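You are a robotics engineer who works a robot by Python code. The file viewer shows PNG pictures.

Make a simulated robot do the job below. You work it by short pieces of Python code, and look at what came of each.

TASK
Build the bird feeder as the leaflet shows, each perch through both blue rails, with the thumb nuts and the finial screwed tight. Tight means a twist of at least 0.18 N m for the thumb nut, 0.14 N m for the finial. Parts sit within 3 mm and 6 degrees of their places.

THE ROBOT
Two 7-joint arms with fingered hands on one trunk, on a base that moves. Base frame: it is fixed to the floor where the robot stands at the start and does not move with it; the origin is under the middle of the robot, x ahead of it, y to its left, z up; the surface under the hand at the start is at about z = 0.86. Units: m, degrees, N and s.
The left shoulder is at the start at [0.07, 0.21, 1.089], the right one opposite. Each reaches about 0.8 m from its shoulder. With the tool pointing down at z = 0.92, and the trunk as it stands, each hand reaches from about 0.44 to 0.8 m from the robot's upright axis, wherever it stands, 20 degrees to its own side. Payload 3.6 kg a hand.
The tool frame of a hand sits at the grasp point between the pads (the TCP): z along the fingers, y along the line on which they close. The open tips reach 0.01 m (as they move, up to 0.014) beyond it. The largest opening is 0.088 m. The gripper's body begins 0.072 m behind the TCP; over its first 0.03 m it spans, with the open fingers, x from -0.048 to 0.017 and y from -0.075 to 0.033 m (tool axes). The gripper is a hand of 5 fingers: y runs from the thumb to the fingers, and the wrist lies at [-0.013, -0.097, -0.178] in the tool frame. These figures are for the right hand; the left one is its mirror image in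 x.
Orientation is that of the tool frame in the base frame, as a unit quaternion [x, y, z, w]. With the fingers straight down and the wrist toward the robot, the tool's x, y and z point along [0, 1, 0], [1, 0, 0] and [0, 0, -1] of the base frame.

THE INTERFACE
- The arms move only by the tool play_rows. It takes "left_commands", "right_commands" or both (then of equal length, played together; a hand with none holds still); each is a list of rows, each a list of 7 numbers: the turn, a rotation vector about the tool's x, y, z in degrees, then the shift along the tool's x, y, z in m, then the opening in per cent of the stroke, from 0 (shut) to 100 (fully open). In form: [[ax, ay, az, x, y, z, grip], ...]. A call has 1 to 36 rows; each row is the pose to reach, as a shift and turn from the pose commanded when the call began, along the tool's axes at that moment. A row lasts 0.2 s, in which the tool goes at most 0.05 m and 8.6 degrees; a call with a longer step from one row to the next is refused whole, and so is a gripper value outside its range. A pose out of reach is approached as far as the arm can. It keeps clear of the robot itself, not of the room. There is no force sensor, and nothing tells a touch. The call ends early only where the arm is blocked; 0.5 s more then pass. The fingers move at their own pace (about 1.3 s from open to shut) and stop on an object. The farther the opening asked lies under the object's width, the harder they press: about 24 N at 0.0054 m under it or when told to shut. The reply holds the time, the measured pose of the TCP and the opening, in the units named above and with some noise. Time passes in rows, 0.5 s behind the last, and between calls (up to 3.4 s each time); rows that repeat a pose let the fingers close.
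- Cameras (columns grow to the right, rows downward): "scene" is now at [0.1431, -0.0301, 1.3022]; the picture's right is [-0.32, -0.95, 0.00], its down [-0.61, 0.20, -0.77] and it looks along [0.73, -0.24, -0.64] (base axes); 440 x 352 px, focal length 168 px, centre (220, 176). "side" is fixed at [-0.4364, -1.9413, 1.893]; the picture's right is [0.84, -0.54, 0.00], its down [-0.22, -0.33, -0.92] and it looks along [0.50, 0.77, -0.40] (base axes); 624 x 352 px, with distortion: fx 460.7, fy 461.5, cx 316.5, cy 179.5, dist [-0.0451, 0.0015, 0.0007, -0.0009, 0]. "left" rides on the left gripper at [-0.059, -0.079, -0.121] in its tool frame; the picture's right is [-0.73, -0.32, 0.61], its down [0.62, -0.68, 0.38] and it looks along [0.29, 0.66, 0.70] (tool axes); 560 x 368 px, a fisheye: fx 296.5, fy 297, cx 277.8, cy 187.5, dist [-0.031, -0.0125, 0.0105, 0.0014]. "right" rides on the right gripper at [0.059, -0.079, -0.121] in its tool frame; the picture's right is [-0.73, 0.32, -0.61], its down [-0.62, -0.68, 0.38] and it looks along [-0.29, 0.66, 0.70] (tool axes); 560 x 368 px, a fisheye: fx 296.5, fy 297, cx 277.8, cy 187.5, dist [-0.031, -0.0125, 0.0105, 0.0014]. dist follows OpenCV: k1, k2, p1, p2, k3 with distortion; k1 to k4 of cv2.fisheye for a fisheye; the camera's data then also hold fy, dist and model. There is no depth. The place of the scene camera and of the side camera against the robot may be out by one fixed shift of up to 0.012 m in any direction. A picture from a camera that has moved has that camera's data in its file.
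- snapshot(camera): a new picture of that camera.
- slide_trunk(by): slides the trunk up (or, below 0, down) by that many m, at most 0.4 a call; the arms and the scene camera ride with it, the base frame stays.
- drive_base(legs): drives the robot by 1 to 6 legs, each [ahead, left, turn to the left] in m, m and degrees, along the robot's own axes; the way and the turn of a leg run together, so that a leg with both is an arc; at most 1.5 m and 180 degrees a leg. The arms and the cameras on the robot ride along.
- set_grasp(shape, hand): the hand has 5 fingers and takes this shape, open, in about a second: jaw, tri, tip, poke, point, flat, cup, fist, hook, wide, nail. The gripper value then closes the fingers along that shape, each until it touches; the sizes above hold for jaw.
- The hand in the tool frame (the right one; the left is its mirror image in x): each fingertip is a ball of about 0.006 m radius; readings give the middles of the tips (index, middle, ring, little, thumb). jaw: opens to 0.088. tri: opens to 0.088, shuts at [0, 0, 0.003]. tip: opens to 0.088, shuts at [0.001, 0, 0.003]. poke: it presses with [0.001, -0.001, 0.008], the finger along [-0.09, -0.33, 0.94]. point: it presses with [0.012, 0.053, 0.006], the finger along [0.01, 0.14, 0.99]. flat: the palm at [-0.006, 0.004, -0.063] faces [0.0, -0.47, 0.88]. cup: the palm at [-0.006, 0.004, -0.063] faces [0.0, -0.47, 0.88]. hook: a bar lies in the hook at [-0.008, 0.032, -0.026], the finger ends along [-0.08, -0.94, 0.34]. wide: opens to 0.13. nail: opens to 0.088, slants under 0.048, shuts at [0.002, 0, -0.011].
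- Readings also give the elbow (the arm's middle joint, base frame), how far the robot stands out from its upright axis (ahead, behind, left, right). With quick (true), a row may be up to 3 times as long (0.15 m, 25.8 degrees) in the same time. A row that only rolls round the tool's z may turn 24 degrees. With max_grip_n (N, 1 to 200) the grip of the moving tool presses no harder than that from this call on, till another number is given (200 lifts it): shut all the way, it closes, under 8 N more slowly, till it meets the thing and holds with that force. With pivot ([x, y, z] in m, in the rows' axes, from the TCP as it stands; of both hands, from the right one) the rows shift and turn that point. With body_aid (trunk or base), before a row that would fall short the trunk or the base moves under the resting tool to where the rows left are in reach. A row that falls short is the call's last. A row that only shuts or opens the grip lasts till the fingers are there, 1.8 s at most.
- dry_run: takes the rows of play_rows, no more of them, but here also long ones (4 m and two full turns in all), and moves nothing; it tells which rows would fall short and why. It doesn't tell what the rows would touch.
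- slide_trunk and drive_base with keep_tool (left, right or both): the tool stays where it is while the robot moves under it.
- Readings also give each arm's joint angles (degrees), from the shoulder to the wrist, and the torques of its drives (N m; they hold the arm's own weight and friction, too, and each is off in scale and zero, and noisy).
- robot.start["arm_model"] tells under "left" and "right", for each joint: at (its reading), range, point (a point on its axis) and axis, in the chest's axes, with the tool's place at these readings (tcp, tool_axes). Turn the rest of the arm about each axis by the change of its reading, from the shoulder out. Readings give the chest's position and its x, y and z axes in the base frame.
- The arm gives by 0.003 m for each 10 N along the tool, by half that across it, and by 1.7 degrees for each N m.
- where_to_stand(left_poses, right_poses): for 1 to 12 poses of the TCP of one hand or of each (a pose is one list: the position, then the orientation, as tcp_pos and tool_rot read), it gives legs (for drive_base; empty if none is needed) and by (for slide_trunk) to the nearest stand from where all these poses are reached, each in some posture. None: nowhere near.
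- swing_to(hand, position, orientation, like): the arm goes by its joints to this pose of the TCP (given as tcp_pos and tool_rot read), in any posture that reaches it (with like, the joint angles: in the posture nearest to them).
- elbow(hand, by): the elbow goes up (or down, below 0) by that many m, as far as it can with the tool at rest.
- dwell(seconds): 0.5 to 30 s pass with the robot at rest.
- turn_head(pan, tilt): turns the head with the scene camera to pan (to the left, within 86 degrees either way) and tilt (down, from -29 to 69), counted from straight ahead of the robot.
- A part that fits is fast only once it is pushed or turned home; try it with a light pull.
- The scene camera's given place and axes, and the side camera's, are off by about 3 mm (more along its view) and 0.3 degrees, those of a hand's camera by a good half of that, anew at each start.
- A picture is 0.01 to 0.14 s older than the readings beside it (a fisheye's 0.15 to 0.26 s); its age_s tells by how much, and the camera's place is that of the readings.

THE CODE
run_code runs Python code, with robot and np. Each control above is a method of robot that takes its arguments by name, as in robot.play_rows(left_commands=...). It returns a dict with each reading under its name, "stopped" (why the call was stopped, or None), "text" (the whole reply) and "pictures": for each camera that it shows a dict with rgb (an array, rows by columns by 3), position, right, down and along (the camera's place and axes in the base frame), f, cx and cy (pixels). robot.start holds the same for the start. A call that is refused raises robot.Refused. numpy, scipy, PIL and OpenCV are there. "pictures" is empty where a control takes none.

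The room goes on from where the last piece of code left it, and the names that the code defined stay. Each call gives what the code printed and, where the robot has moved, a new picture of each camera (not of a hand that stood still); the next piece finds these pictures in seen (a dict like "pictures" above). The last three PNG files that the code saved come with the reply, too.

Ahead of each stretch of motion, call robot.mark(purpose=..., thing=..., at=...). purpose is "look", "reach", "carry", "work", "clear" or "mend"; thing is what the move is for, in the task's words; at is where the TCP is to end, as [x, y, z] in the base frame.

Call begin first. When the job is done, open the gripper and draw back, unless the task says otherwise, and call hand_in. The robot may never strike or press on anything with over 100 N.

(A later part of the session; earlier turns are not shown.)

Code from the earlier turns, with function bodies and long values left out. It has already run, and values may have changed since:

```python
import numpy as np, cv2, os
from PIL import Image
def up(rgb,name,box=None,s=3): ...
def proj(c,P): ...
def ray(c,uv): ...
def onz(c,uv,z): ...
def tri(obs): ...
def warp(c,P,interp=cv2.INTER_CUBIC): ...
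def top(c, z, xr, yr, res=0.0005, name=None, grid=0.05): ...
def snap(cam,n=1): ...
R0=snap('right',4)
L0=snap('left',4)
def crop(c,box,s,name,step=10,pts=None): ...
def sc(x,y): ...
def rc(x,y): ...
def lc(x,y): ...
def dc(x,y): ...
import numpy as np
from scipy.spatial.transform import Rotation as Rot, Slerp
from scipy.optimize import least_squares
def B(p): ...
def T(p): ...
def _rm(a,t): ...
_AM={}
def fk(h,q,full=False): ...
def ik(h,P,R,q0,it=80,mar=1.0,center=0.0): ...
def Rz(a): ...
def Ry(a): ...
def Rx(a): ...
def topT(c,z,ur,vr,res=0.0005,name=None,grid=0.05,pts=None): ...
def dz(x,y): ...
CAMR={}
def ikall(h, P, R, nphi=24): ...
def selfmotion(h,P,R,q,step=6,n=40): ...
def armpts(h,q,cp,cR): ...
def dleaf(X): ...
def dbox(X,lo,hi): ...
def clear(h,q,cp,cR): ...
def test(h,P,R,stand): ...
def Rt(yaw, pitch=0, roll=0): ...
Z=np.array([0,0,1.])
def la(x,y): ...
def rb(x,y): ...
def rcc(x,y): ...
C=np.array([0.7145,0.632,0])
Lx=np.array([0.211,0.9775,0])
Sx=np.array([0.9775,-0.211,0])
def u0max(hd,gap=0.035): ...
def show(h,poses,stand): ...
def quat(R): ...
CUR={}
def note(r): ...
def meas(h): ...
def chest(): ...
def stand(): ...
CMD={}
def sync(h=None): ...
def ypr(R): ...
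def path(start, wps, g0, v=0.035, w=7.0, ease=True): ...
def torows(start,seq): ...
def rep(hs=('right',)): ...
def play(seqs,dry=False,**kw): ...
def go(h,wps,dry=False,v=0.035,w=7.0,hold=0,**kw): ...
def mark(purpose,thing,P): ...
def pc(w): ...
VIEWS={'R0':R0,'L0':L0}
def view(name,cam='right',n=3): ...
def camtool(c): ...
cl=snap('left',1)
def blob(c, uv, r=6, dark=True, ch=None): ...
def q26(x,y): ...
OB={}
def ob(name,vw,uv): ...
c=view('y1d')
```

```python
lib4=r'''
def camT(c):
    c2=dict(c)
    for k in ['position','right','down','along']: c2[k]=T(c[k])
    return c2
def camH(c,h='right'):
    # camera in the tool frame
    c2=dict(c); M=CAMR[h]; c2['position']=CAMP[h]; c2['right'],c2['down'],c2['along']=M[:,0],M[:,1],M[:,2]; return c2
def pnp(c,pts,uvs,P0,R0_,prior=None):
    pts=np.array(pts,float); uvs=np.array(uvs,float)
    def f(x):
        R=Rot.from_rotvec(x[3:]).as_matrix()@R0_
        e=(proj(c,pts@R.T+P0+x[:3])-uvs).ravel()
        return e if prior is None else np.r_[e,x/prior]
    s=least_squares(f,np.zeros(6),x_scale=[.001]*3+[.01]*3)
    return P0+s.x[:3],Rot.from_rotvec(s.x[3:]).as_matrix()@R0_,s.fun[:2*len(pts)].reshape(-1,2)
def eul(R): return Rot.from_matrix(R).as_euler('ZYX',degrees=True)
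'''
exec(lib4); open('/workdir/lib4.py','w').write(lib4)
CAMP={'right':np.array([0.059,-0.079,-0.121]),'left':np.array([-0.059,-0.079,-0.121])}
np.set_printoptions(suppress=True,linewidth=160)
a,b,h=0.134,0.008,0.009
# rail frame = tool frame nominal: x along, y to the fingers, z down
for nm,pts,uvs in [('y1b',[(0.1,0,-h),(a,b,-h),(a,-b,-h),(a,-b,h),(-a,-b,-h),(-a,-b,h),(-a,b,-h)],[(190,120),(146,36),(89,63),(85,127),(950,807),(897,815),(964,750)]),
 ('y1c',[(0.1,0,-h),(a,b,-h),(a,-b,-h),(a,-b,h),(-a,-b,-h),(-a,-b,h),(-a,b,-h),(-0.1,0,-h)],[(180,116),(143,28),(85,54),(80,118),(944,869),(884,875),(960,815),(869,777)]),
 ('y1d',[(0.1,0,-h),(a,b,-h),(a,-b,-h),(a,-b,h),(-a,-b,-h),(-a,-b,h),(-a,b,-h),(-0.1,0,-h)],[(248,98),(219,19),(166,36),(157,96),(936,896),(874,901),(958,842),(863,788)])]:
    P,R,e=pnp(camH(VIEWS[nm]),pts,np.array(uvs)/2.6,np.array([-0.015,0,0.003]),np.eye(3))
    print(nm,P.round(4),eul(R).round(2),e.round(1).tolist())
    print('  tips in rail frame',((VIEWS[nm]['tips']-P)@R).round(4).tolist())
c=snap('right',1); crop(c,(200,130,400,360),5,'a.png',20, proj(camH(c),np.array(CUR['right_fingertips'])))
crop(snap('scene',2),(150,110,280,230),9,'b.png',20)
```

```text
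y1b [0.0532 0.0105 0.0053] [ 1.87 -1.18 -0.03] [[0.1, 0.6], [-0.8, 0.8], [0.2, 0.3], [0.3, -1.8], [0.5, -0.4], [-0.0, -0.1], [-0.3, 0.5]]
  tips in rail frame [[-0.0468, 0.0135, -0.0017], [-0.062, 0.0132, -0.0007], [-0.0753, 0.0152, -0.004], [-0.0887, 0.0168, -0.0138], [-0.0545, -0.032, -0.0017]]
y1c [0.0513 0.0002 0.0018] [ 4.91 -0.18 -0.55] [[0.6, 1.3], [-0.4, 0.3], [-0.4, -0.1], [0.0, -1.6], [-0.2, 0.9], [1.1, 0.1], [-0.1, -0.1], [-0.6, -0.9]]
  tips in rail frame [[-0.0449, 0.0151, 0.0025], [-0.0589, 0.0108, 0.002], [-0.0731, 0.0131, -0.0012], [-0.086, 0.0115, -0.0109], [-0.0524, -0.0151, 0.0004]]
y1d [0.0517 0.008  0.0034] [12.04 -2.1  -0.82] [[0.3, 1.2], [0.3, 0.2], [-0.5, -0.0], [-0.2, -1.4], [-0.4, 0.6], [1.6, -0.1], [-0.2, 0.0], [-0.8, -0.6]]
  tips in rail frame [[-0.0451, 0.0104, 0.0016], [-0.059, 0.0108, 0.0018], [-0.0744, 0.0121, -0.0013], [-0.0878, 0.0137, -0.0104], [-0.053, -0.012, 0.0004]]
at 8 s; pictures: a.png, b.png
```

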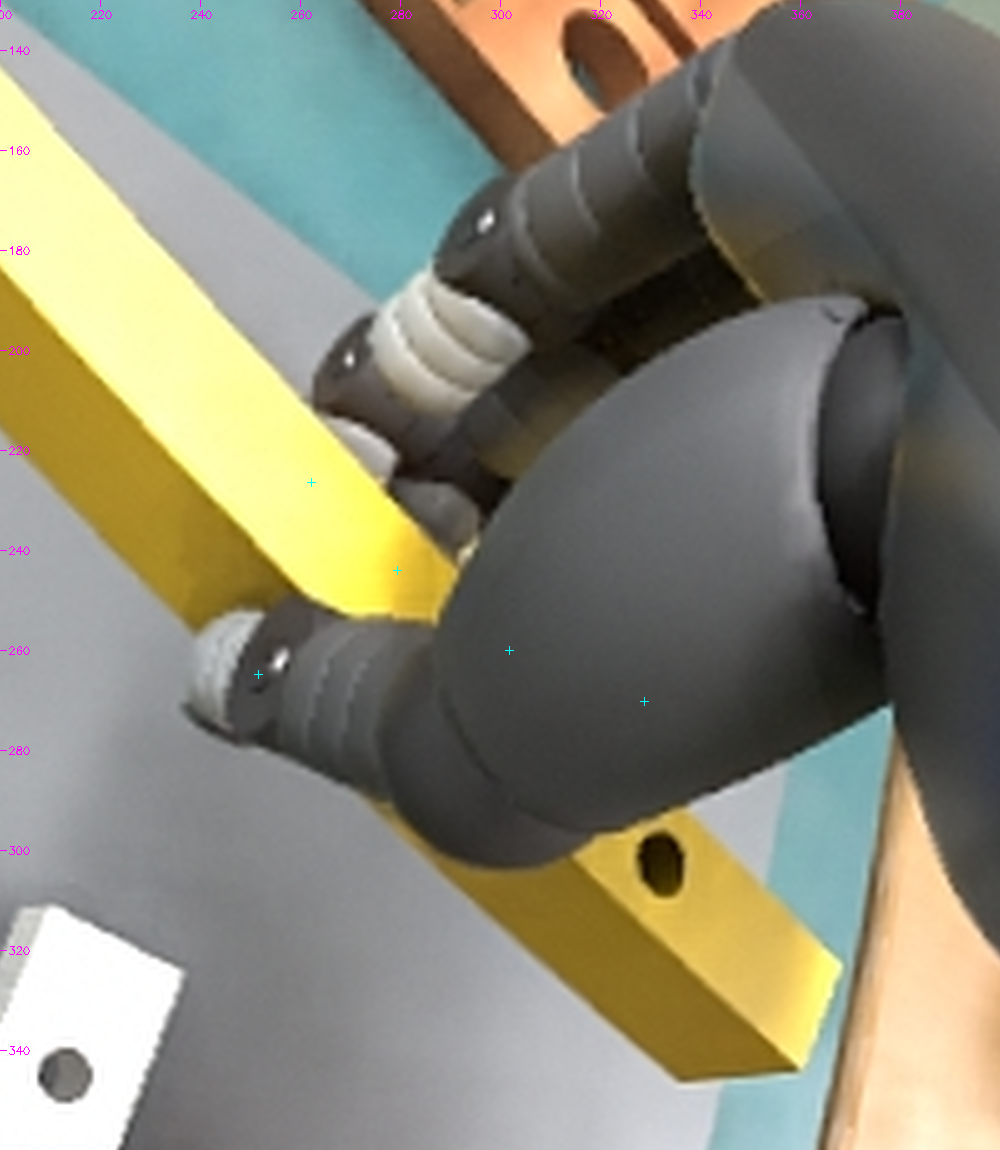

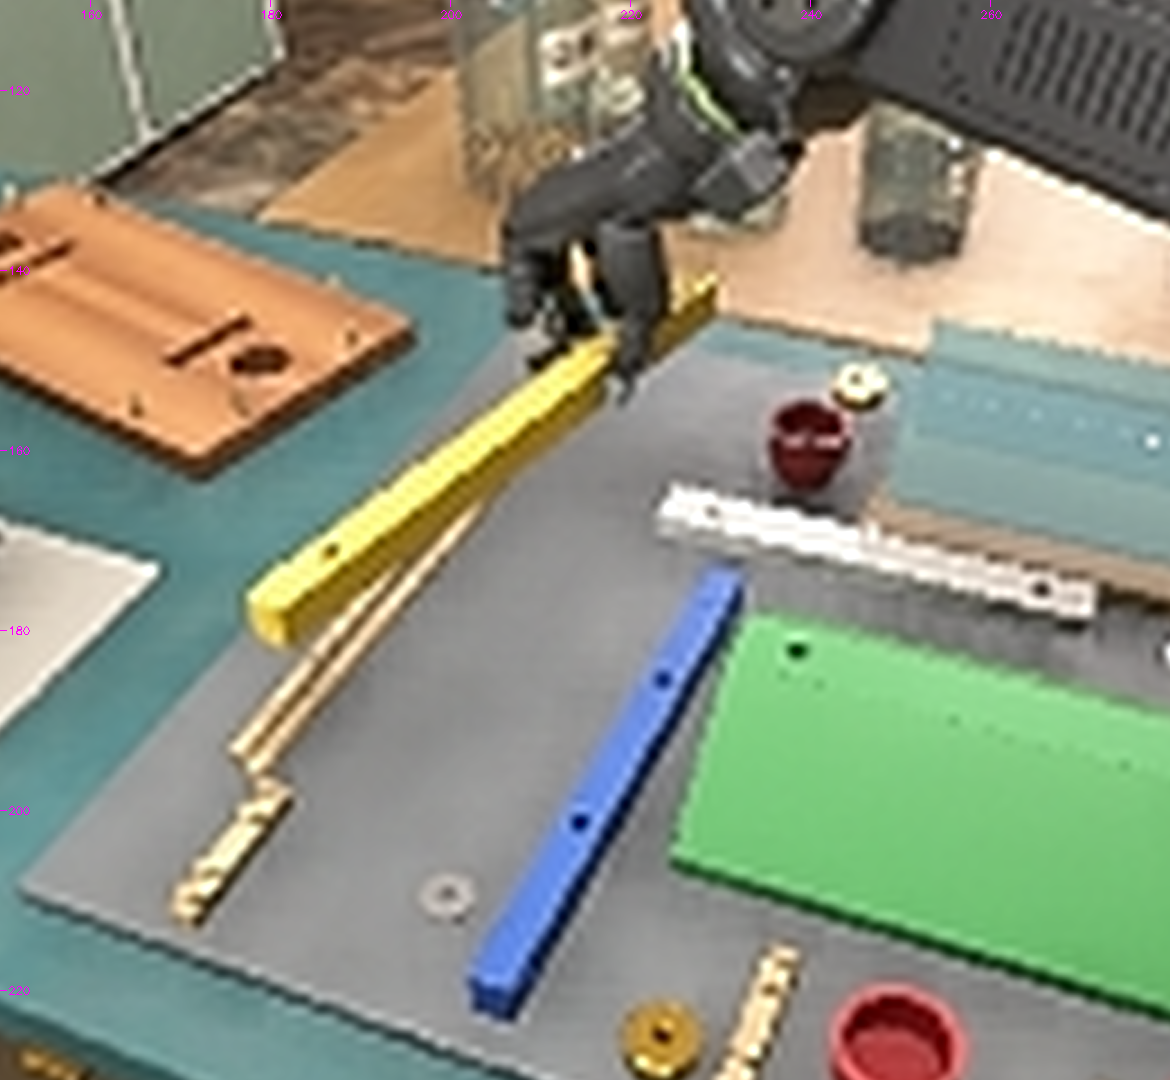

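```python
def sim(h,seq,stand_,q0=None,pr=True):
    u0,v0,hd,zc=stand_; cp=np.array([u0,v0,zc]); cR=Rz(hd); q=np.array(CUR[h+'_joint angles'] if q0 is None else q0); worst=9
    for i,(P,R,g) in enumerate(seq):
        q,ep,er=ik(h,cR.T@(P-cp),cR.T@R,q)
        cl=clear(h,q,cp,cR); k=min(cl,key=cl.get)
        if pr and (i%3==0 or i==len(seq)-1): print(i,P.round(3),ypr(R).round(0),q.round(0),'err %.3f %.1f'%(ep,er),k,round(cl[k],3),(cR@fk(h,q,True)[2][3]+cp).round(2))
    return q
ST=(0.08,0.29,90,1.2)
q=np.array(CUR['right_joint angles'])
for t in np.linspace(0,1,8):
    q=sim('right',[(np.array([0.627,0.3013,1.0]),Rt(87.7),0)],(0.08*t**3,0.29*t,41.3+48.7*t,1.2),q)
PY=C+0.072*Sx-0.052*Lx
s=path((np.array([0.627,0.3013,1.0]),Rt(87.7)),[(PY+0.95*Z,Rt(0)),(PY+0.888*Z,Rt(0))],0)
q=sim('right',s,ST,q)
# leaflet look
def lookR(h,along,up=np.array([0,0,1.]),roll=0):
    a=np.array(along,float); a/=np.linalg.norm(a); r=np.cross(a,up); r/=np.linalg.norm(r); d=np.cross(a,r)
    return np.c_[r,d,a]@Rz(roll)@CAMR[h].T
LEAF=np.array([[0.349,0.48,0.867],[0.349,0.895,0.867],[0.493,0.895,1.123],[0.493,0.475,1.123]])
def leafpt(s,t): return LEAF[1]+(LEAF[0]-LEAF[1])*s+(LEAF[2]-LEAF[1])*t
nrm=np.array([-0.872,0,0.49])
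for yaw,pitch,cam in [(0,20,(0.22,0.80,1.10)),(10,20,(0.22,0.78,1.10)),(10,10,(0.23,0.78,1.12)),(20,20,(0.22,0.74,1.10)),(20,10,(0.23,0.74,1.12))]:
    R=Rt(yaw,pitch); P=np.array(cam)-R@CAMP['left']
    cc=dict(L0); cc['position']=np.array(cam); M=R@CAMR['left']; cc['right'],cc['down'],cc['along']=M.T
    print(yaw,pitch,P.round(3),[proj(cc,leafpt(s,t)).round(0).tolist() for s,t in [(0,0),(0,.5),(0,.9),(.6,0),(.6,.5),(.6,.9)]], 'tipclear',dleaf(np.array(CUR['left_fingertips'])@R.T+P).min().round(3))
    r=test('left',P,R,ST); print('   ',None if r is None else (r[0],r[2][0].round(0),r[2][-1].round(0)))
```

```text
0 [0.627 0.301 1.   ] [88.  0.  0.] [ 88.  35. -92.  59. 107. -53. -28.] err 0.000 0.0 panes 0.138 [ 0.49 -0.05  1.19]
0 [0.627 0.301 1.   ] [88.  0.  0.] [ 89.  56. -94.  78. 104. -51. -23.] err 0.000 0.0 panes 0.138 [ 0.51 -0.06  1.2 ]
0 [0.627 0.301 1.   ] [88.  0.  0.] [ 90.  75. -94.  90. 103. -51. -22.] err 0.000 0.0 panes 0.138 [ 0.51 -0.06  1.2 ]
0 [0.627 0.301 1.   ] [88.  0.  0.] [ 91.  94. -95. 100. 105. -52. -26.] err 0.000 0.0 panes 0.138 [ 0.5  -0.05  1.2 ]
0 [0.627 0.301 1.   ] [88.  0.  0.] [ 91. 113. -95. 107. 107. -54. -32.] err 0.000 0.0 panes 0.138 [ 0.47 -0.04  1.2 ]
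0 [0.627 0.301 1.   ] [88.  0.  0.] [ 92. 132. -95. 111. 110. -57. -40.] err 0.000 0.0 panes 0.138 [ 0.44 -0.02  1.19]
0 [0.627 0.301 1.   ] [88.  0.  0.] [ 51. 146. -98. 112. 163. -37. -86.] err 0.003 0.4 panes 0.136 [0.44 0.08 1.35]
0 [0.627 0.301 1.   ] [88.  0.  0.] [  55.  146. -109.  100.  163.  -47.  -91.] err 0.058 7.6 panes 0.118 [0.48 0.16 1.33]
0 [0.632 0.31  0.998] [85.  0.  0.] [  55.  146. -108.  102.  163.  -43.  -88.] err 0.056 7.1 panes 0.121 [0.48 0.16 1.33]
3 [0.665 0.369 0.987] [65.  0.  0.] [  48.  146. -104.  114.  163.  -17.  -66.] err 0.028 2.6 leaf 0.135 [0.48 0.17 1.35]
6 [0.697 0.428 0.976] [46.  0.  0.] [ 33. 142. -96. 120. 163.   3. -40.] err 0.000 0.0 leaf 0.088 [0.5  0.23 1.38]
9 [0.73  0.487 0.965] [26.  0.  0.] [ -5. 136. -75. 115. 163.  15.   1.] err 0.000 0.0 leaf 0.099 [0.52 0.38 1.4 ]
12 [0.763 0.546 0.954] [7. 0. 0.] [-40. 143. -58. 103. 163.   8.  43.] err 0.000 0.0 leaf 0.091 [0.49 0.52 1.37]
15 [0.774 0.566 0.888] [0. 0. 0.] [-60. 142. -48.  93. 163.   7.  60.] err 0.000 0.0 leaf 0.055 [0.5  0.56 1.3 ]
0 20 [0.336 0.859 1.013] [[363.0, 332.0], [258.0, 210.0], [177.0, 109.0], [565.0, 161.0], [476.0, 23.0], [377.0, -65.0]] tipclear 0.049
    None
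10 20 [0.324 0.858 1.013] [[362.0, 315.0], [271.0, 187.0], [198.0, 84.0], [584.0, 174.0], [505.0, 18.0], [406.0, -82.0]] tipclear 0.061
    (np.float64(0.576094748863351), array([ 62., -22., -32.,  44.,  58., -63., -45.]), array([  93.,  -12., -113.,   44.,  157.,  -31.,  -58.]))
10 10 [0.317 0.855 1.015] [[348.0, 288.0], [254.0, 171.0], [175.0, 69.0], [559.0, 158.0], [491.0, 7.0], [395.0, -101.0]] tipclear 0.061
    (np.float64(0.5856147797431315), array([ 72., -21., -46.,  37.,  66., -64., -38.]), array([  98.,  -19., -123.,   37.,  161.,  -39.,  -52.]))
20 20 [0.308 0.835 1.013] [[346.0, 299.0], [270.0, 173.0], [209.0, 72.0], [582.0, 200.0], [515.0, 26.0], [418.0, -89.0]] tipclear 0.075
    (np.float64(0.5290989828585346), array([ 48., -22., -29.,  68.,  37., -68., -29.]), array([ 105.,   -7., -125.,   68.,  157.,   -9.,  -40.]))
20 10 [0.303 0.829 1.015] [[330.0, 273.0], [250.0, 157.0], [183.0, 57.0], [555.0, 183.0], [500.0, 19.0], [408.0, -105.0]] tipclear 0.075
    (np.float64(0.5399266627858011), array([ 55., -20., -35.,  63.,  39., -74., -22.]), array([ 111.,  -14., -131.,   63.,  161.,  -19.,  -35.]))
at 8 s; pictures: none, as the robot has not moved
```

```python
def info(h,P,R,stand_):
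    r=test(h,P,R,stand_)
    if r is None: return '--'
    rng=_AM[h]['rng']; qs=np.array(r[2]); mar=np.minimum(qs-rng[:,0],rng[:,1]-qs).min(1); i=np.argmax(mar)
    return 'e%.2f c[%.0f..%.0f] m%.0f c%.0f q%s'%(r[0],r[1].min()*100,r[1].max()*100,mar[i],r[1][i]*100,qs[i].round(0).astype(int).tolist())
pFL=C+0.072*Sx+0.1*Lx+0.90*Z; pFR=C+0.072*Sx-0.1*Lx+0.90*Z
for hd,v0 in [(45,0.38),(60,0.28),(60,0.36),(75,0.22),(75,0.30),(90,0.2)]:
  for zc in [1.2]:
    S_=(u0max(hd),v0,hd,zc); print(S_)
    for k,(P,R) in dict(yF=(PY+0.888*Z,Rt(0)),pFR=(pFR,Rt(30)),pFL=(pFL,Rt(50)),pFLt=(pFL,Rt(50,25))).items(): print('   ',k,info('right',P,R,S_))
```

```text
(np.float64(0.027616702985564956), 0.38, 45, 1.2)
    yF e0.55 c[1..5] m27 c5 q[88, 40, -117, 60, 63, -54, 84]
    pFR e0.51 c[7..11] m39 c11 q[83, 59, -102, 74, 64, -42, 47]
    pFL --
    pFLt --
(np.float64(0.03491669750802301), 0.28, 60, 1.2)
    yF e0.55 c[4..7] m25 c6 q[89, 48, -119, 58, 64, -56, 88]
    pFR e0.51 c[9..12] m37 c12 q[84, 68, -106, 76, 60, -44, 57]
    pFL --
    pFLt --
(np.float64(0.03491669750802301), 0.36, 60, 1.2)
    yF e0.51 c[7..7] m24 c7 q[94, 63, -123, 76, 57, -56, 92]
    pFR e0.48 c[11..12] m39 c11 q[81, 81, -102, 86, 59, -42, 54]
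    pFL --
    pFLt e0.56 c[2..6] m50 c4 q[41, 38, -15, 52, 43, -30, -5]
(np.float64(0.05448907149358084), 0.22, 75, 1.2)
    yF e0.53 c[8..8] m23 c8 q[93, 64, -124, 66, 63, -58, 94]
    pFR e0.49 c[12..12] m36 c12 q[82, 84, -104, 83, 56, -45, 64]
    pFL --
    pFLt e0.59 c[3..5] m33 c4 q[48, 38, -6, 35, 33, -26, -5]
(np.float64(0.05448907149358084), 0.3, 75, 1.2)
    yF e0.49 c[8..9] m20 c8 q[95, 80, -122, 82, 53, -61, 96]
    pFR e0.45 c[12..12] m47 c12 q[19, 99, -52, 93, 56, -34, 70]
    pFL e0.59 c[-2..2] m31 c2 q[80, 56, -105, 33, 106, -35, 1]
    pFLt e0.54 c[6..8] m59 c8 q[34, 64, -40, 61, 36, -20, 42]
(np.float64(0.08500000000000002), 0.2, 90, 1.2)
    yF e0.50 c[9..10] m17 c9 q[101, 89, -127, 80, 54, -64, 98]
    pFR e0.45 c[7..12] m42 c12 q[54, 105, -87, 93, 54, -38, 77]
    pFL e0.60 c[-1..1] m19 c1 q[76, 60, -108, 21, 117, -36, -2]
    pFLt e0.55 c[7..8] m56 c8 q[16, 66, -15, 58, 31, -24, 44]
at 8 s; pictures: none, as the robot has not moved
```

```python
def arcleg(s0,s1):
    D=np.array([s1[0]-s0[0],s1[1]-s0[1],0]); dth=s1[2]-s0[2]; a=np.radians(dth)/2
    b=Rz(s0[2]+dth/2).T@D/(np.sinc(a/np.pi)); return [float(b[0]),float(b[1]),float(dth)]
def extra(r):
    ex=[l for l in r['text'].split('\n') if l.strip() and not any(l.startswith(k) for k in CUR)]
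    if r['stopped'] or ex: print('MSG',r['stopped'],ex)
def drive(targets,keep=None):
    s=stand(); legs=[]
    for t in targets: legs.append(arcleg(s,t)); s=np.array(t)
    r=note(robot.drive_base(legs=legs,**({'keep_tool':keep} if keep else {}))); extra(r); sync(); rep(['left','right']); return r
def trunk(by,keep=None):
    r=note(robot.slide_trunk(by=float(by),**({'keep_tool':keep} if keep else {}))); extra(r); sync(); rep(['right']); return r
trunk(0.11)
drive([(0.0,0.2,75)],'right')
c=view('y1e'); print(camtool(c))
```

```text
right P [0.6259 0.2987 1.0683] ypr [87.87  0.11  0.04] err mm [0. 0. 0.] open 0.006 
   q [97.0, 36.7, -93.4, 63.0, 108.8, -58.5, -23.9] tq [17.05, -0.56, 5.47, -0.25, 0.19, 0.43, 0.21] elbow [ 0.494 -0.064  1.23 ] clear {}
   stand [-0.001  0.002 41.4  ] chest z 1.1993 t 9.9
left P [-0.0376  0.7834  1.2247] ypr [75.35 -0.15  0.05] err mm [0. 0. 0.] open 0.0878 
   q [122.1, 45.2, -96.1, 97.2, 85.4, -81.0, 52.5] tq [14.17, -4.49, 7.49, -2.91, -0.34, 0.37, 0.13] elbow [-0.328  0.563  1.324] clear {}
right P [0.6211 0.3013 1.0701] ypr [87.87  0.15 -0.06] err mm [0. 0. 0.] open 0.0062 
   q [106.5, 125.6, -86.4, 104.4, 105.4, -77.8, -33.7] tq [-1.19, -4.39, 5.75, 0.23, 0.35, 0.42, 0.11] elbow [0.44  0.001 1.158] clear {}
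   stand [-0.002  0.197 75.4  ] chest z 1.1994 t 15.6
(array([ 0.0573, -0.078 , -0.1207]), array([-0.2896,  0.656 ,  0.697 ]), array([-0.7263,  0.3237, -0.6064]))
at 16 s; pictures: scene, right, left, side
```

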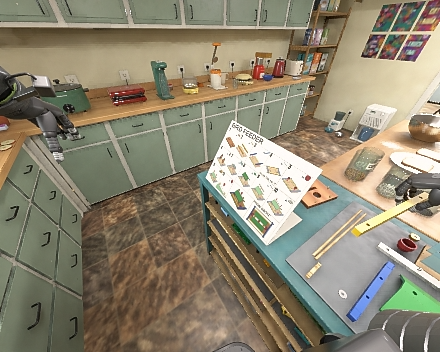

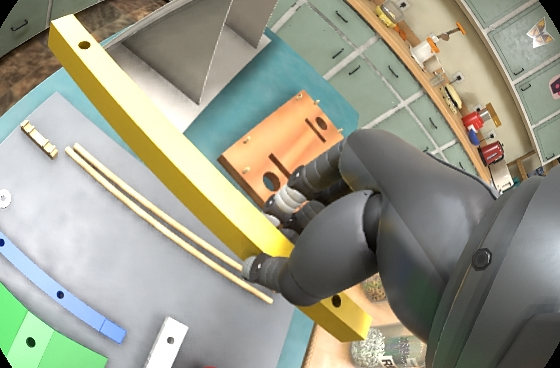

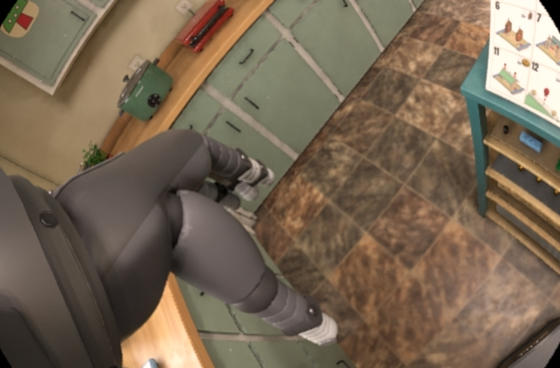

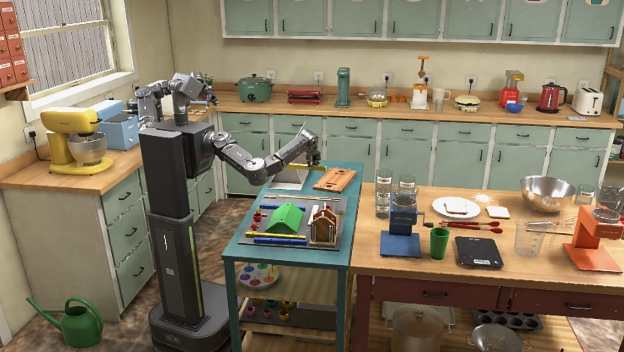

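```python
ST=(0.052,0.30,75.4,1.2); off=np.array([0.054,0.103,0])
for yaw,pitch,cam in [(20,20,(0.22,0.78,1.10)),(25,20,(0.21,0.76,1.10)),(25,25,(0.21,0.76,1.09)),(20,25,(0.21,0.80,1.09))]:
    R=Rt(yaw,pitch); P=np.array(cam)-R@CAMP['left']
    cc=dict(L0); cc['position']=np.array(cam); M=R@CAMR['left']; cc['right'],cc['down'],cc['along']=M.T
    print(yaw,pitch,P.round(3),[proj(cc,leafpt(s,t)).round(0).tolist() for s,t in [(0,0),(0,.5),(0,.9),(.6,0),(.6,.5),(.6,.9)]], 'tipclear',dleaf(np.array(CUR['left_fingertips'])@R.T+P).min().round(3),info('left',P,R,ST))
RL=Rt(22,20); PL=np.array([0.22,0.775,1.10])-RL@CAMP['left']
sR=path(CMD['right'],[((0.68,0.33,1.04),Rt(66),0),(PY-off+0.965*Z,Rt(0),0)],0)
sL=path(CMD['left'],[(PL-off,RL,100)],100,v=0.025)
print(len(sR),len(sL))
sim('right',sR,(*stand(),1.2)); sim('left',sL,(*stand(),1.2))
r=play({'right':sR,'left':sL},dry=True)
```

```text
20 20 [0.308 0.875 1.013] [[381.0, 289.0], [303.0, 153.0], [235.0, 46.0], [615.0, 179.0], [549.0, 7.0], [453.0, -107.0]] tipclear 0.075 e0.51 c[13..13] m38 c13 q[84, 15, -90, 73, 79, -30, 6]
25 20 [0.29  0.862 1.013] [[374.0, 272.0], [304.0, 140.0], [244.0, 38.0], [608.0, 184.0], [548.0, 8.0], [456.0, -109.0]] tipclear 0.092 e0.49 c[14..14] m42 c14 q[84, 19, -91, 83, 63, -32, 26]
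25 25 [0.296 0.865 1.014] [[383.0, 289.0], [314.0, 152.0], [255.0, 49.0], [625.0, 194.0], [558.0, 12.0], [461.0, -102.0]] tipclear 0.09 e0.48 c[14..14] m43 c14 q[83, 20, -92, 84, 55, -26, 33]
20 25 [0.305 0.897 1.014] [[408.0, 291.0], [331.0, 146.0], [264.0, 41.0], [641.0, 170.0], [567.0, -1.0], [470.0, -106.0]] tipclear 0.083 e0.52 c[13..13] m39 c13 q[84, 16, -93, 70, 88, -22, -2]
16 17
0 [0.627 0.304 1.067] [86.  0. -0.] [106. 125. -88. 103. 104. -76. -32.] err 0.000 0.0 leaf 0.177 [0.44 0.   1.16]
3 [0.667 0.324 1.047] [71.  0. -0.] [104. 121. -92. 100.  96. -67. -18.] err 0.000 0.0 gables 0.181 [0.45 0.01 1.17]
6 [0.688 0.355 1.026] [53.  0.  0.] [101. 116. -95. 101.  81. -59.   8.] err 0.000 0.0 leaf 0.144 [0.47 0.03 1.18]
9 [0.699 0.394 1.004] [34.  0.  0.] [ 98. 108. -99. 101.  64. -60.  40.] err 0.000 0.0 leaf 0.095 [0.49 0.07 1.19]
12 [0.711 0.432 0.983] [15.  0.  0.] [  97.   97. -103.   96.   54.  -67.   68.] err 0.000 0.0 leaf 0.09 [0.51 0.12 1.19]
15 [0.72  0.463 0.965] [-0.  0.  0.] [  95.   86. -106.   87.   53.  -73.   85.] err 0.000 0.0 leaf 0.075 [0.52 0.18 1.2 ]
0 [-0.029  0.783  1.219] [74.  0. -0.] [121.  44. -97.  97.  85. -79.  52.] err 0.000 0.0 leaf 0.502 [-0.32  0.57  1.32]
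3 [0.025 0.781 1.179] [64.  4. -2.] [115.  41. -97. 100.  80. -68.  52.] err 0.000 0.0 leaf 0.444 [-0.31  0.58  1.3 ]
6 [0.079 0.778 1.139] [54.  8. -2.] [109.  37. -97. 100.  75. -58.  50.] err 0.000 0.0 leaf 0.38 [-0.28  0.6   1.28]
9 [0.134 0.775 1.099] [44. 12. -2.] [103.  32. -98.  96.  70. -47.  46.] err 0.000 0.0 leaf 0.315 [-0.25  0.61  1.26]
12 [0.188 0.773 1.059] [34. 16. -2.] [ 97.  25. -99.  89.  68. -37.  38.] err 0.000 0.0 leaf 0.251 [-0.22  0.62  1.23]
15 [0.243 0.77  1.019] [24. 19. -0.] [  91.   17. -100.   78.   75.  -26.   21.] err 0.000 0.0 leaf 0.186 [-0.17  0.62  1.2 ]
16 [0.251 0.77  1.013] [22. 20. -0.] [  90.   15. -100.   76.   78.  -24.   17.] err 0.000 0.0 leaf 0.176 [-0.16  0.62  1.19]
every row is in reach
left fingertips at the last pose, as now bent (base frame): [[0.737, 0.393, 1.029], [0.743, 0.406, 1.029], [0.747, 0.419, 1.031], [0.744, 0.434, 1.046], [0.651, 0.428, 0.996]]
right fingertips at the last pose, as now bent (base frame): [[0.856, -0.128, 0.962], [0.845, -0.138, 0.962], [0.835, -0.147, 0.965], [0.826, -0.156, 0.975], [0.836, -0.117, 0.963]]
at 16 s; pictures: scene, side
```

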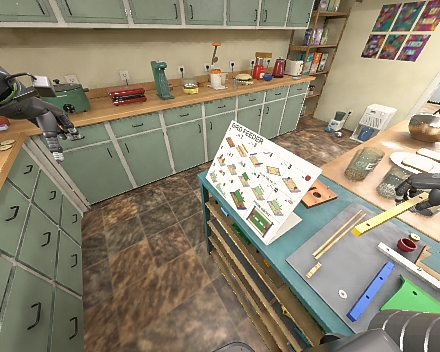

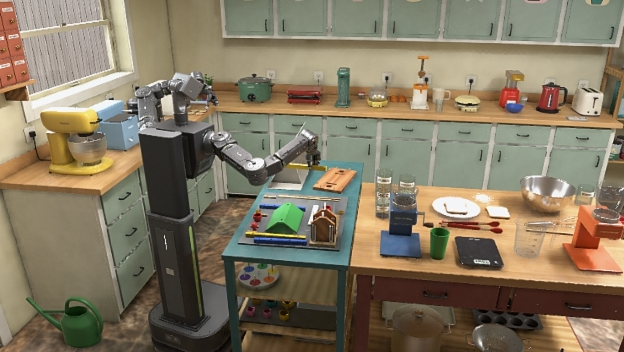

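```python
PL=np.array([0.22,0.78,1.135])-RL@CAMP['left']
sL=path(CMD['left'],[(PL-off,RL,100)],100,v=0.025)
mark('carry','yellow rail',PY+0.888*Z)
r=play({'right':sR,'left':sL})
c=view('y1f'); print(camtool(c)); cl=view('leaf1','left',4); print(camtool(cl))
def leafimg(c,name,res=0.0003,s=(-0.02,1.02),t=(-0.02,1.02)):
    S_,T_=np.meshgrid(np.arange(s[0],s[1],res/0.415),np.arange(t[1],t[0],-res/0.294))
    P=leafpt(S_[...,None],T_[...,None]); im=warp(camT(c),P,cv2.INTER_LANCZOS4); Image.fromarray(im).save(name); return im
leafimg(cl,'a.png'); crop(c,(0,0,560,368),2.6,'b.png',20)
```

```text
right P [0.7185 0.4655 0.9645] ypr [0.23 0.   0.  ] err mm [-1.4  2.5 -0.5] open 0.006 
   q [83.4, 87.2, -93.0, 88.6, 52.4, -74.0, 85.2] tq [7.47, 1.54, 5.84, -0.19, -0.41, 0.08, 0.13] elbow [0.527 0.176 1.193] clear {'leaf': 0.073}
left P [0.2523 0.7759 1.0486] ypr [22.05 20.16 -0.05] err mm [1.2 0.9 0.3] open 0.0878 
   q [92.3, 16.8, -96.5, 77.7, 80.0, -28.4, 15.8] tq [19.69, 0.33, 8.16, -0.52, -0.12, 0.88, 0.14] elbow [-0.169  0.625  1.211] clear {}
   stand [-0.002  0.197 75.4  ] chest z 1.1992 t 20.0
(array([ 0.0579, -0.0778, -0.1201]), array([-0.286 ,  0.6562,  0.6983]), array([-0.7279,  0.3251, -0.6037]))
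(array([-0.0585, -0.0778, -0.1201]), array([0.2926, 0.6562, 0.6955]), array([-0.7246, -0.3223,  0.6091]))
at 20 s; pictures: scene, right, left, side, a.png, b.png
```

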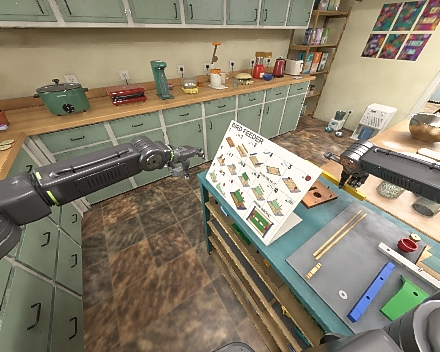

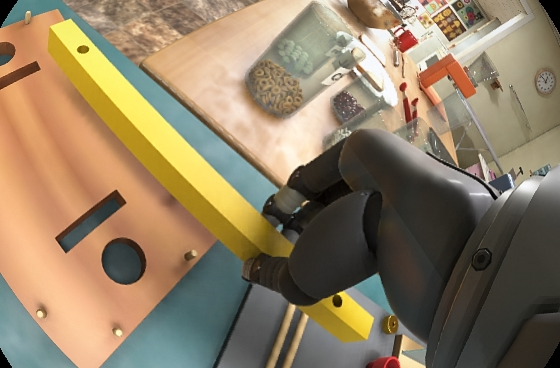

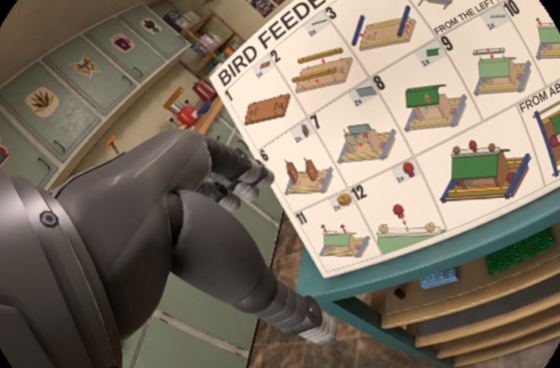

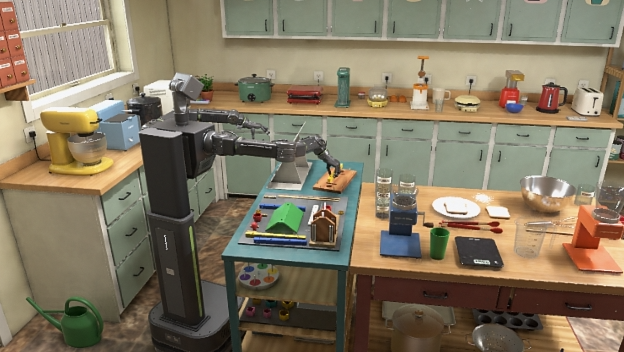

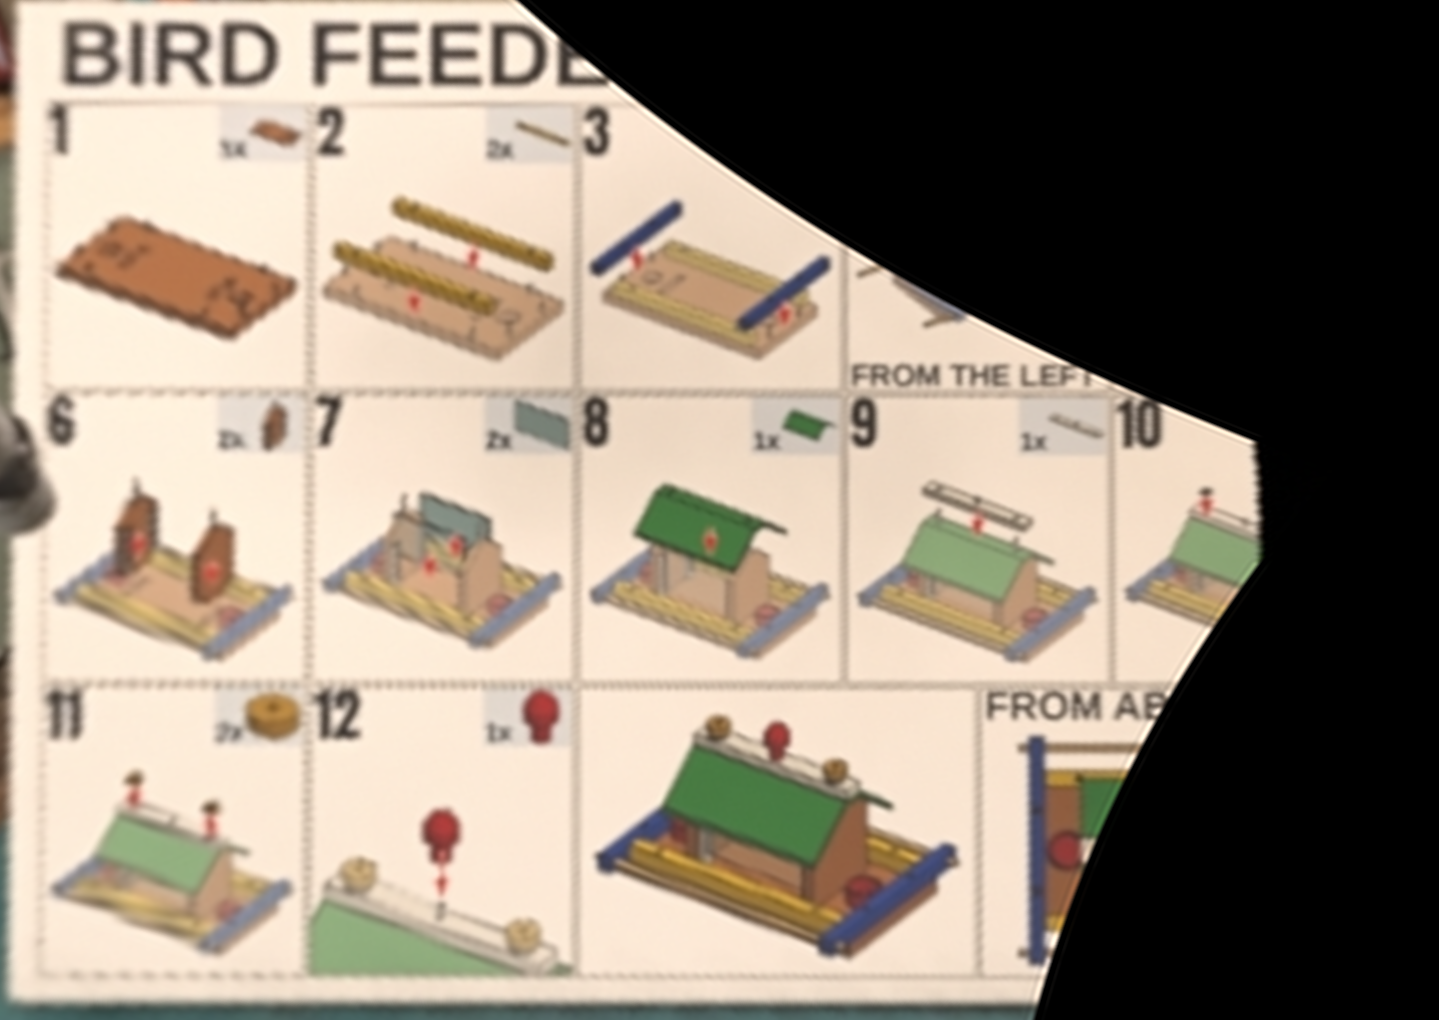

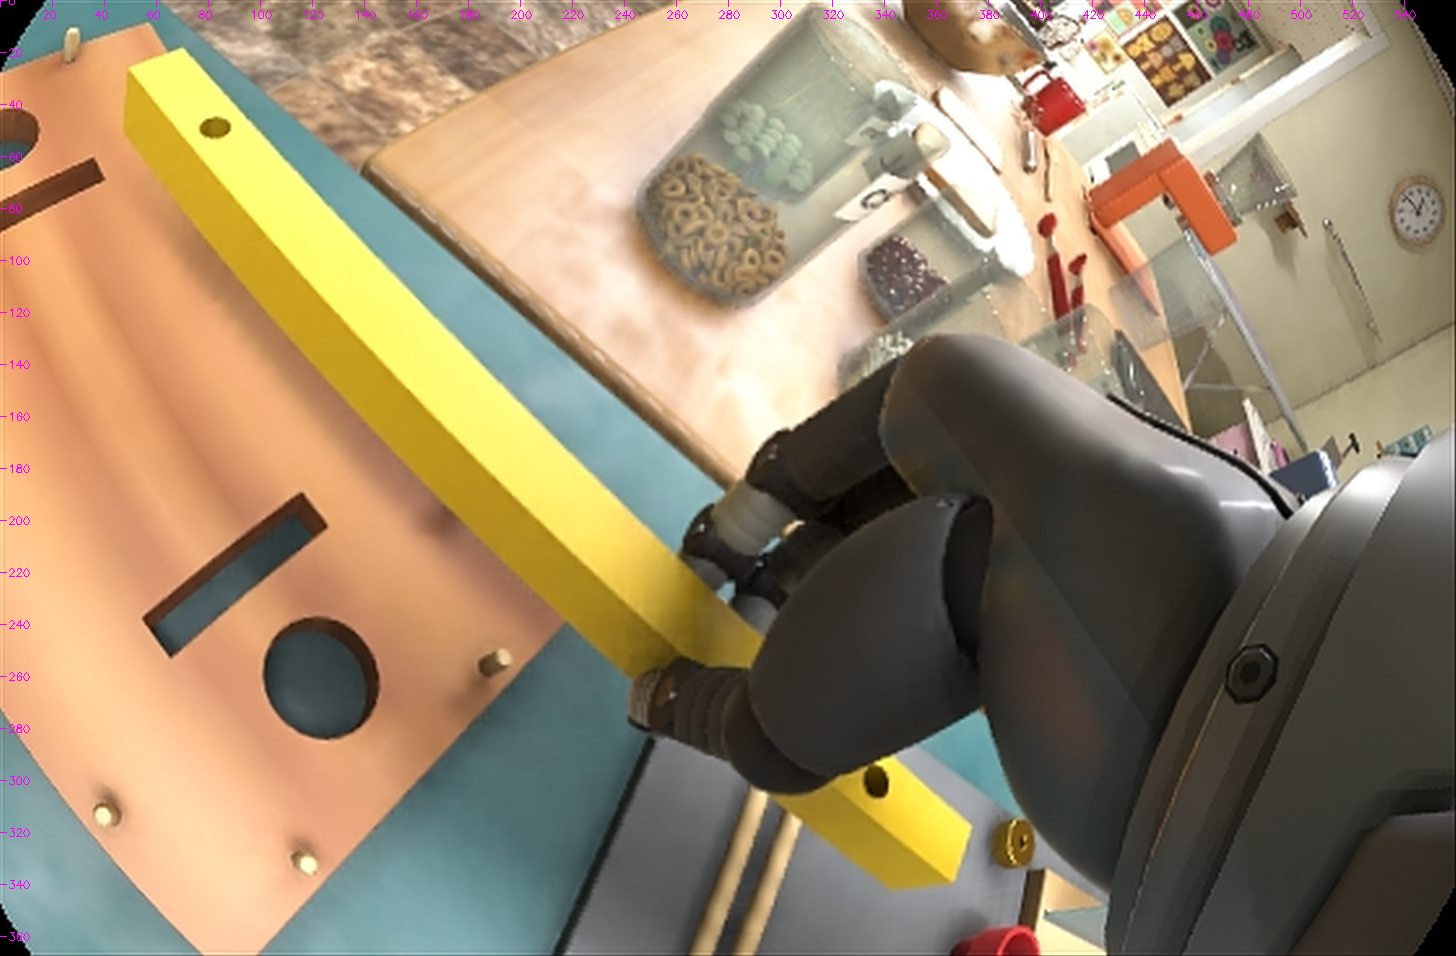

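```python
D1=snap('side',3); S1=snap('scene',2)
def baseoutline(z,a=0.215,b=0.21,r=0.08):
    s=stand(); pts=[]
    for cx,cy,a0 in [(a-r,b-r,0),(-a+r,b-r,90),(-a+r,-b+r,180),(a-r,-b+r,270)]:
        for t in np.radians(a0+np.arange(0,91,30)): pts.append([cx+r*np.cos(t),cy+r*np.sin(t),z])
    return np.array(pts)@Rz(s[2]).T+[s[0],s[1],0]
crop(D1,(130,260,270,352),9,'a.png',10,proj(camT(D1),np.r_[baseoutline(0.25),baseoutline(0.05),[[0.33,v,0.0] for v in [-0.2,0,0.2,0.4]]]))
crop(S1,(170,250,340,352),7,'b.png',10,proj(camT(S1),np.r_[baseoutline(0.25),[[0.33,v,0.25] for v in [0.3,0.4,0.5,0.6]]]))
```

```text
at 20 s; pictures: a.png, b.png
```

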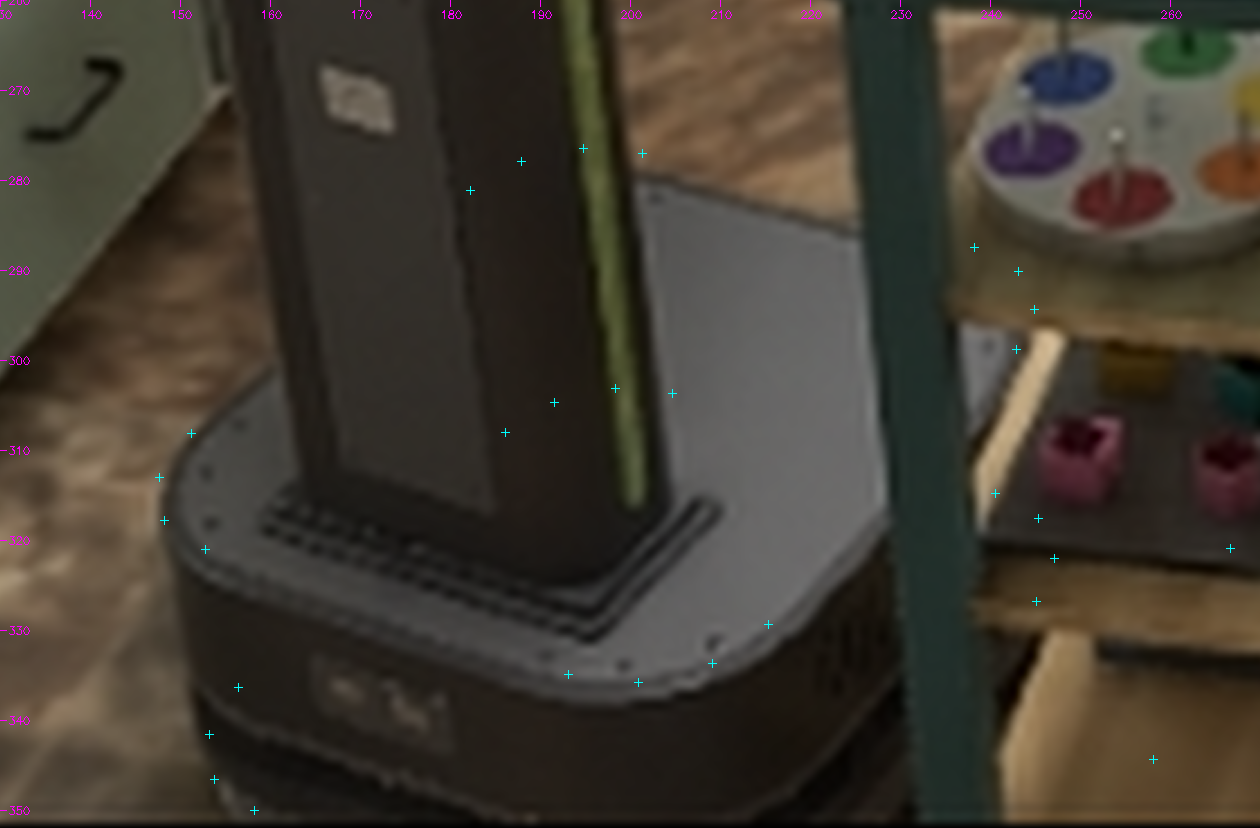

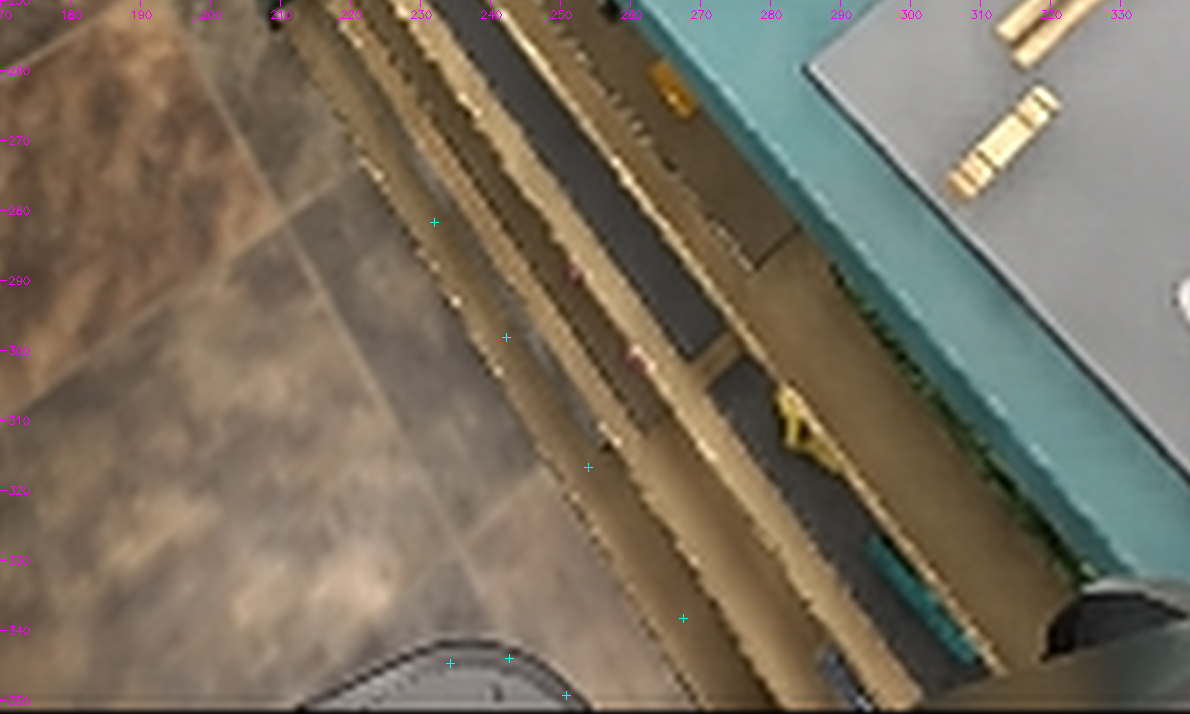

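```python
drive([(0.050,0.30,75.4)])
c=view('y1g'); print(camtool(c)); cl=view('leaf2','left',3)
leafimg(cl,'a.png',0.00022,(-0.02,0.8),(-0.02,0.75)); crop(c,(0,0,400,368),3.3,'b.png',20)
```

```text
left P [0.3064 0.8795 1.0489] ypr [22.05 20.16 -0.05] err mm [0. 0. 0.] open 0.0878 
   q [92.3, 16.8, -96.5, 77.8, 80.0, -28.4, 15.8] tq [18.38, -0.64, 8.43, -1.36, -0.03, 0.94, 0.06] elbow [-0.116  0.728  1.208] clear {}
right P [0.7732 0.5692 0.9644] ypr [0.23 0.05 0.1 ] err mm [0. 0. 0.] open 0.006 
   q [83.4, 87.2, -93.0, 88.6, 52.4, -74.0, 85.2] tq [7.12, 0.92, 5.71, -0.41, -0.38, 0.21, 0.11] elbow [0.58  0.28  1.191] clear {'leaf': 0.095}
   stand [ 0.052  0.304 75.2  ] chest z 1.1998 t 22.0
(array([ 0.0594, -0.0792, -0.121 ]), array([-0.2909,  0.6562,  0.6962]), array([-0.7255,  0.323 , -0.6077]))
at 22 s; pictures: scene, right, left, side, a.png, b.png
```

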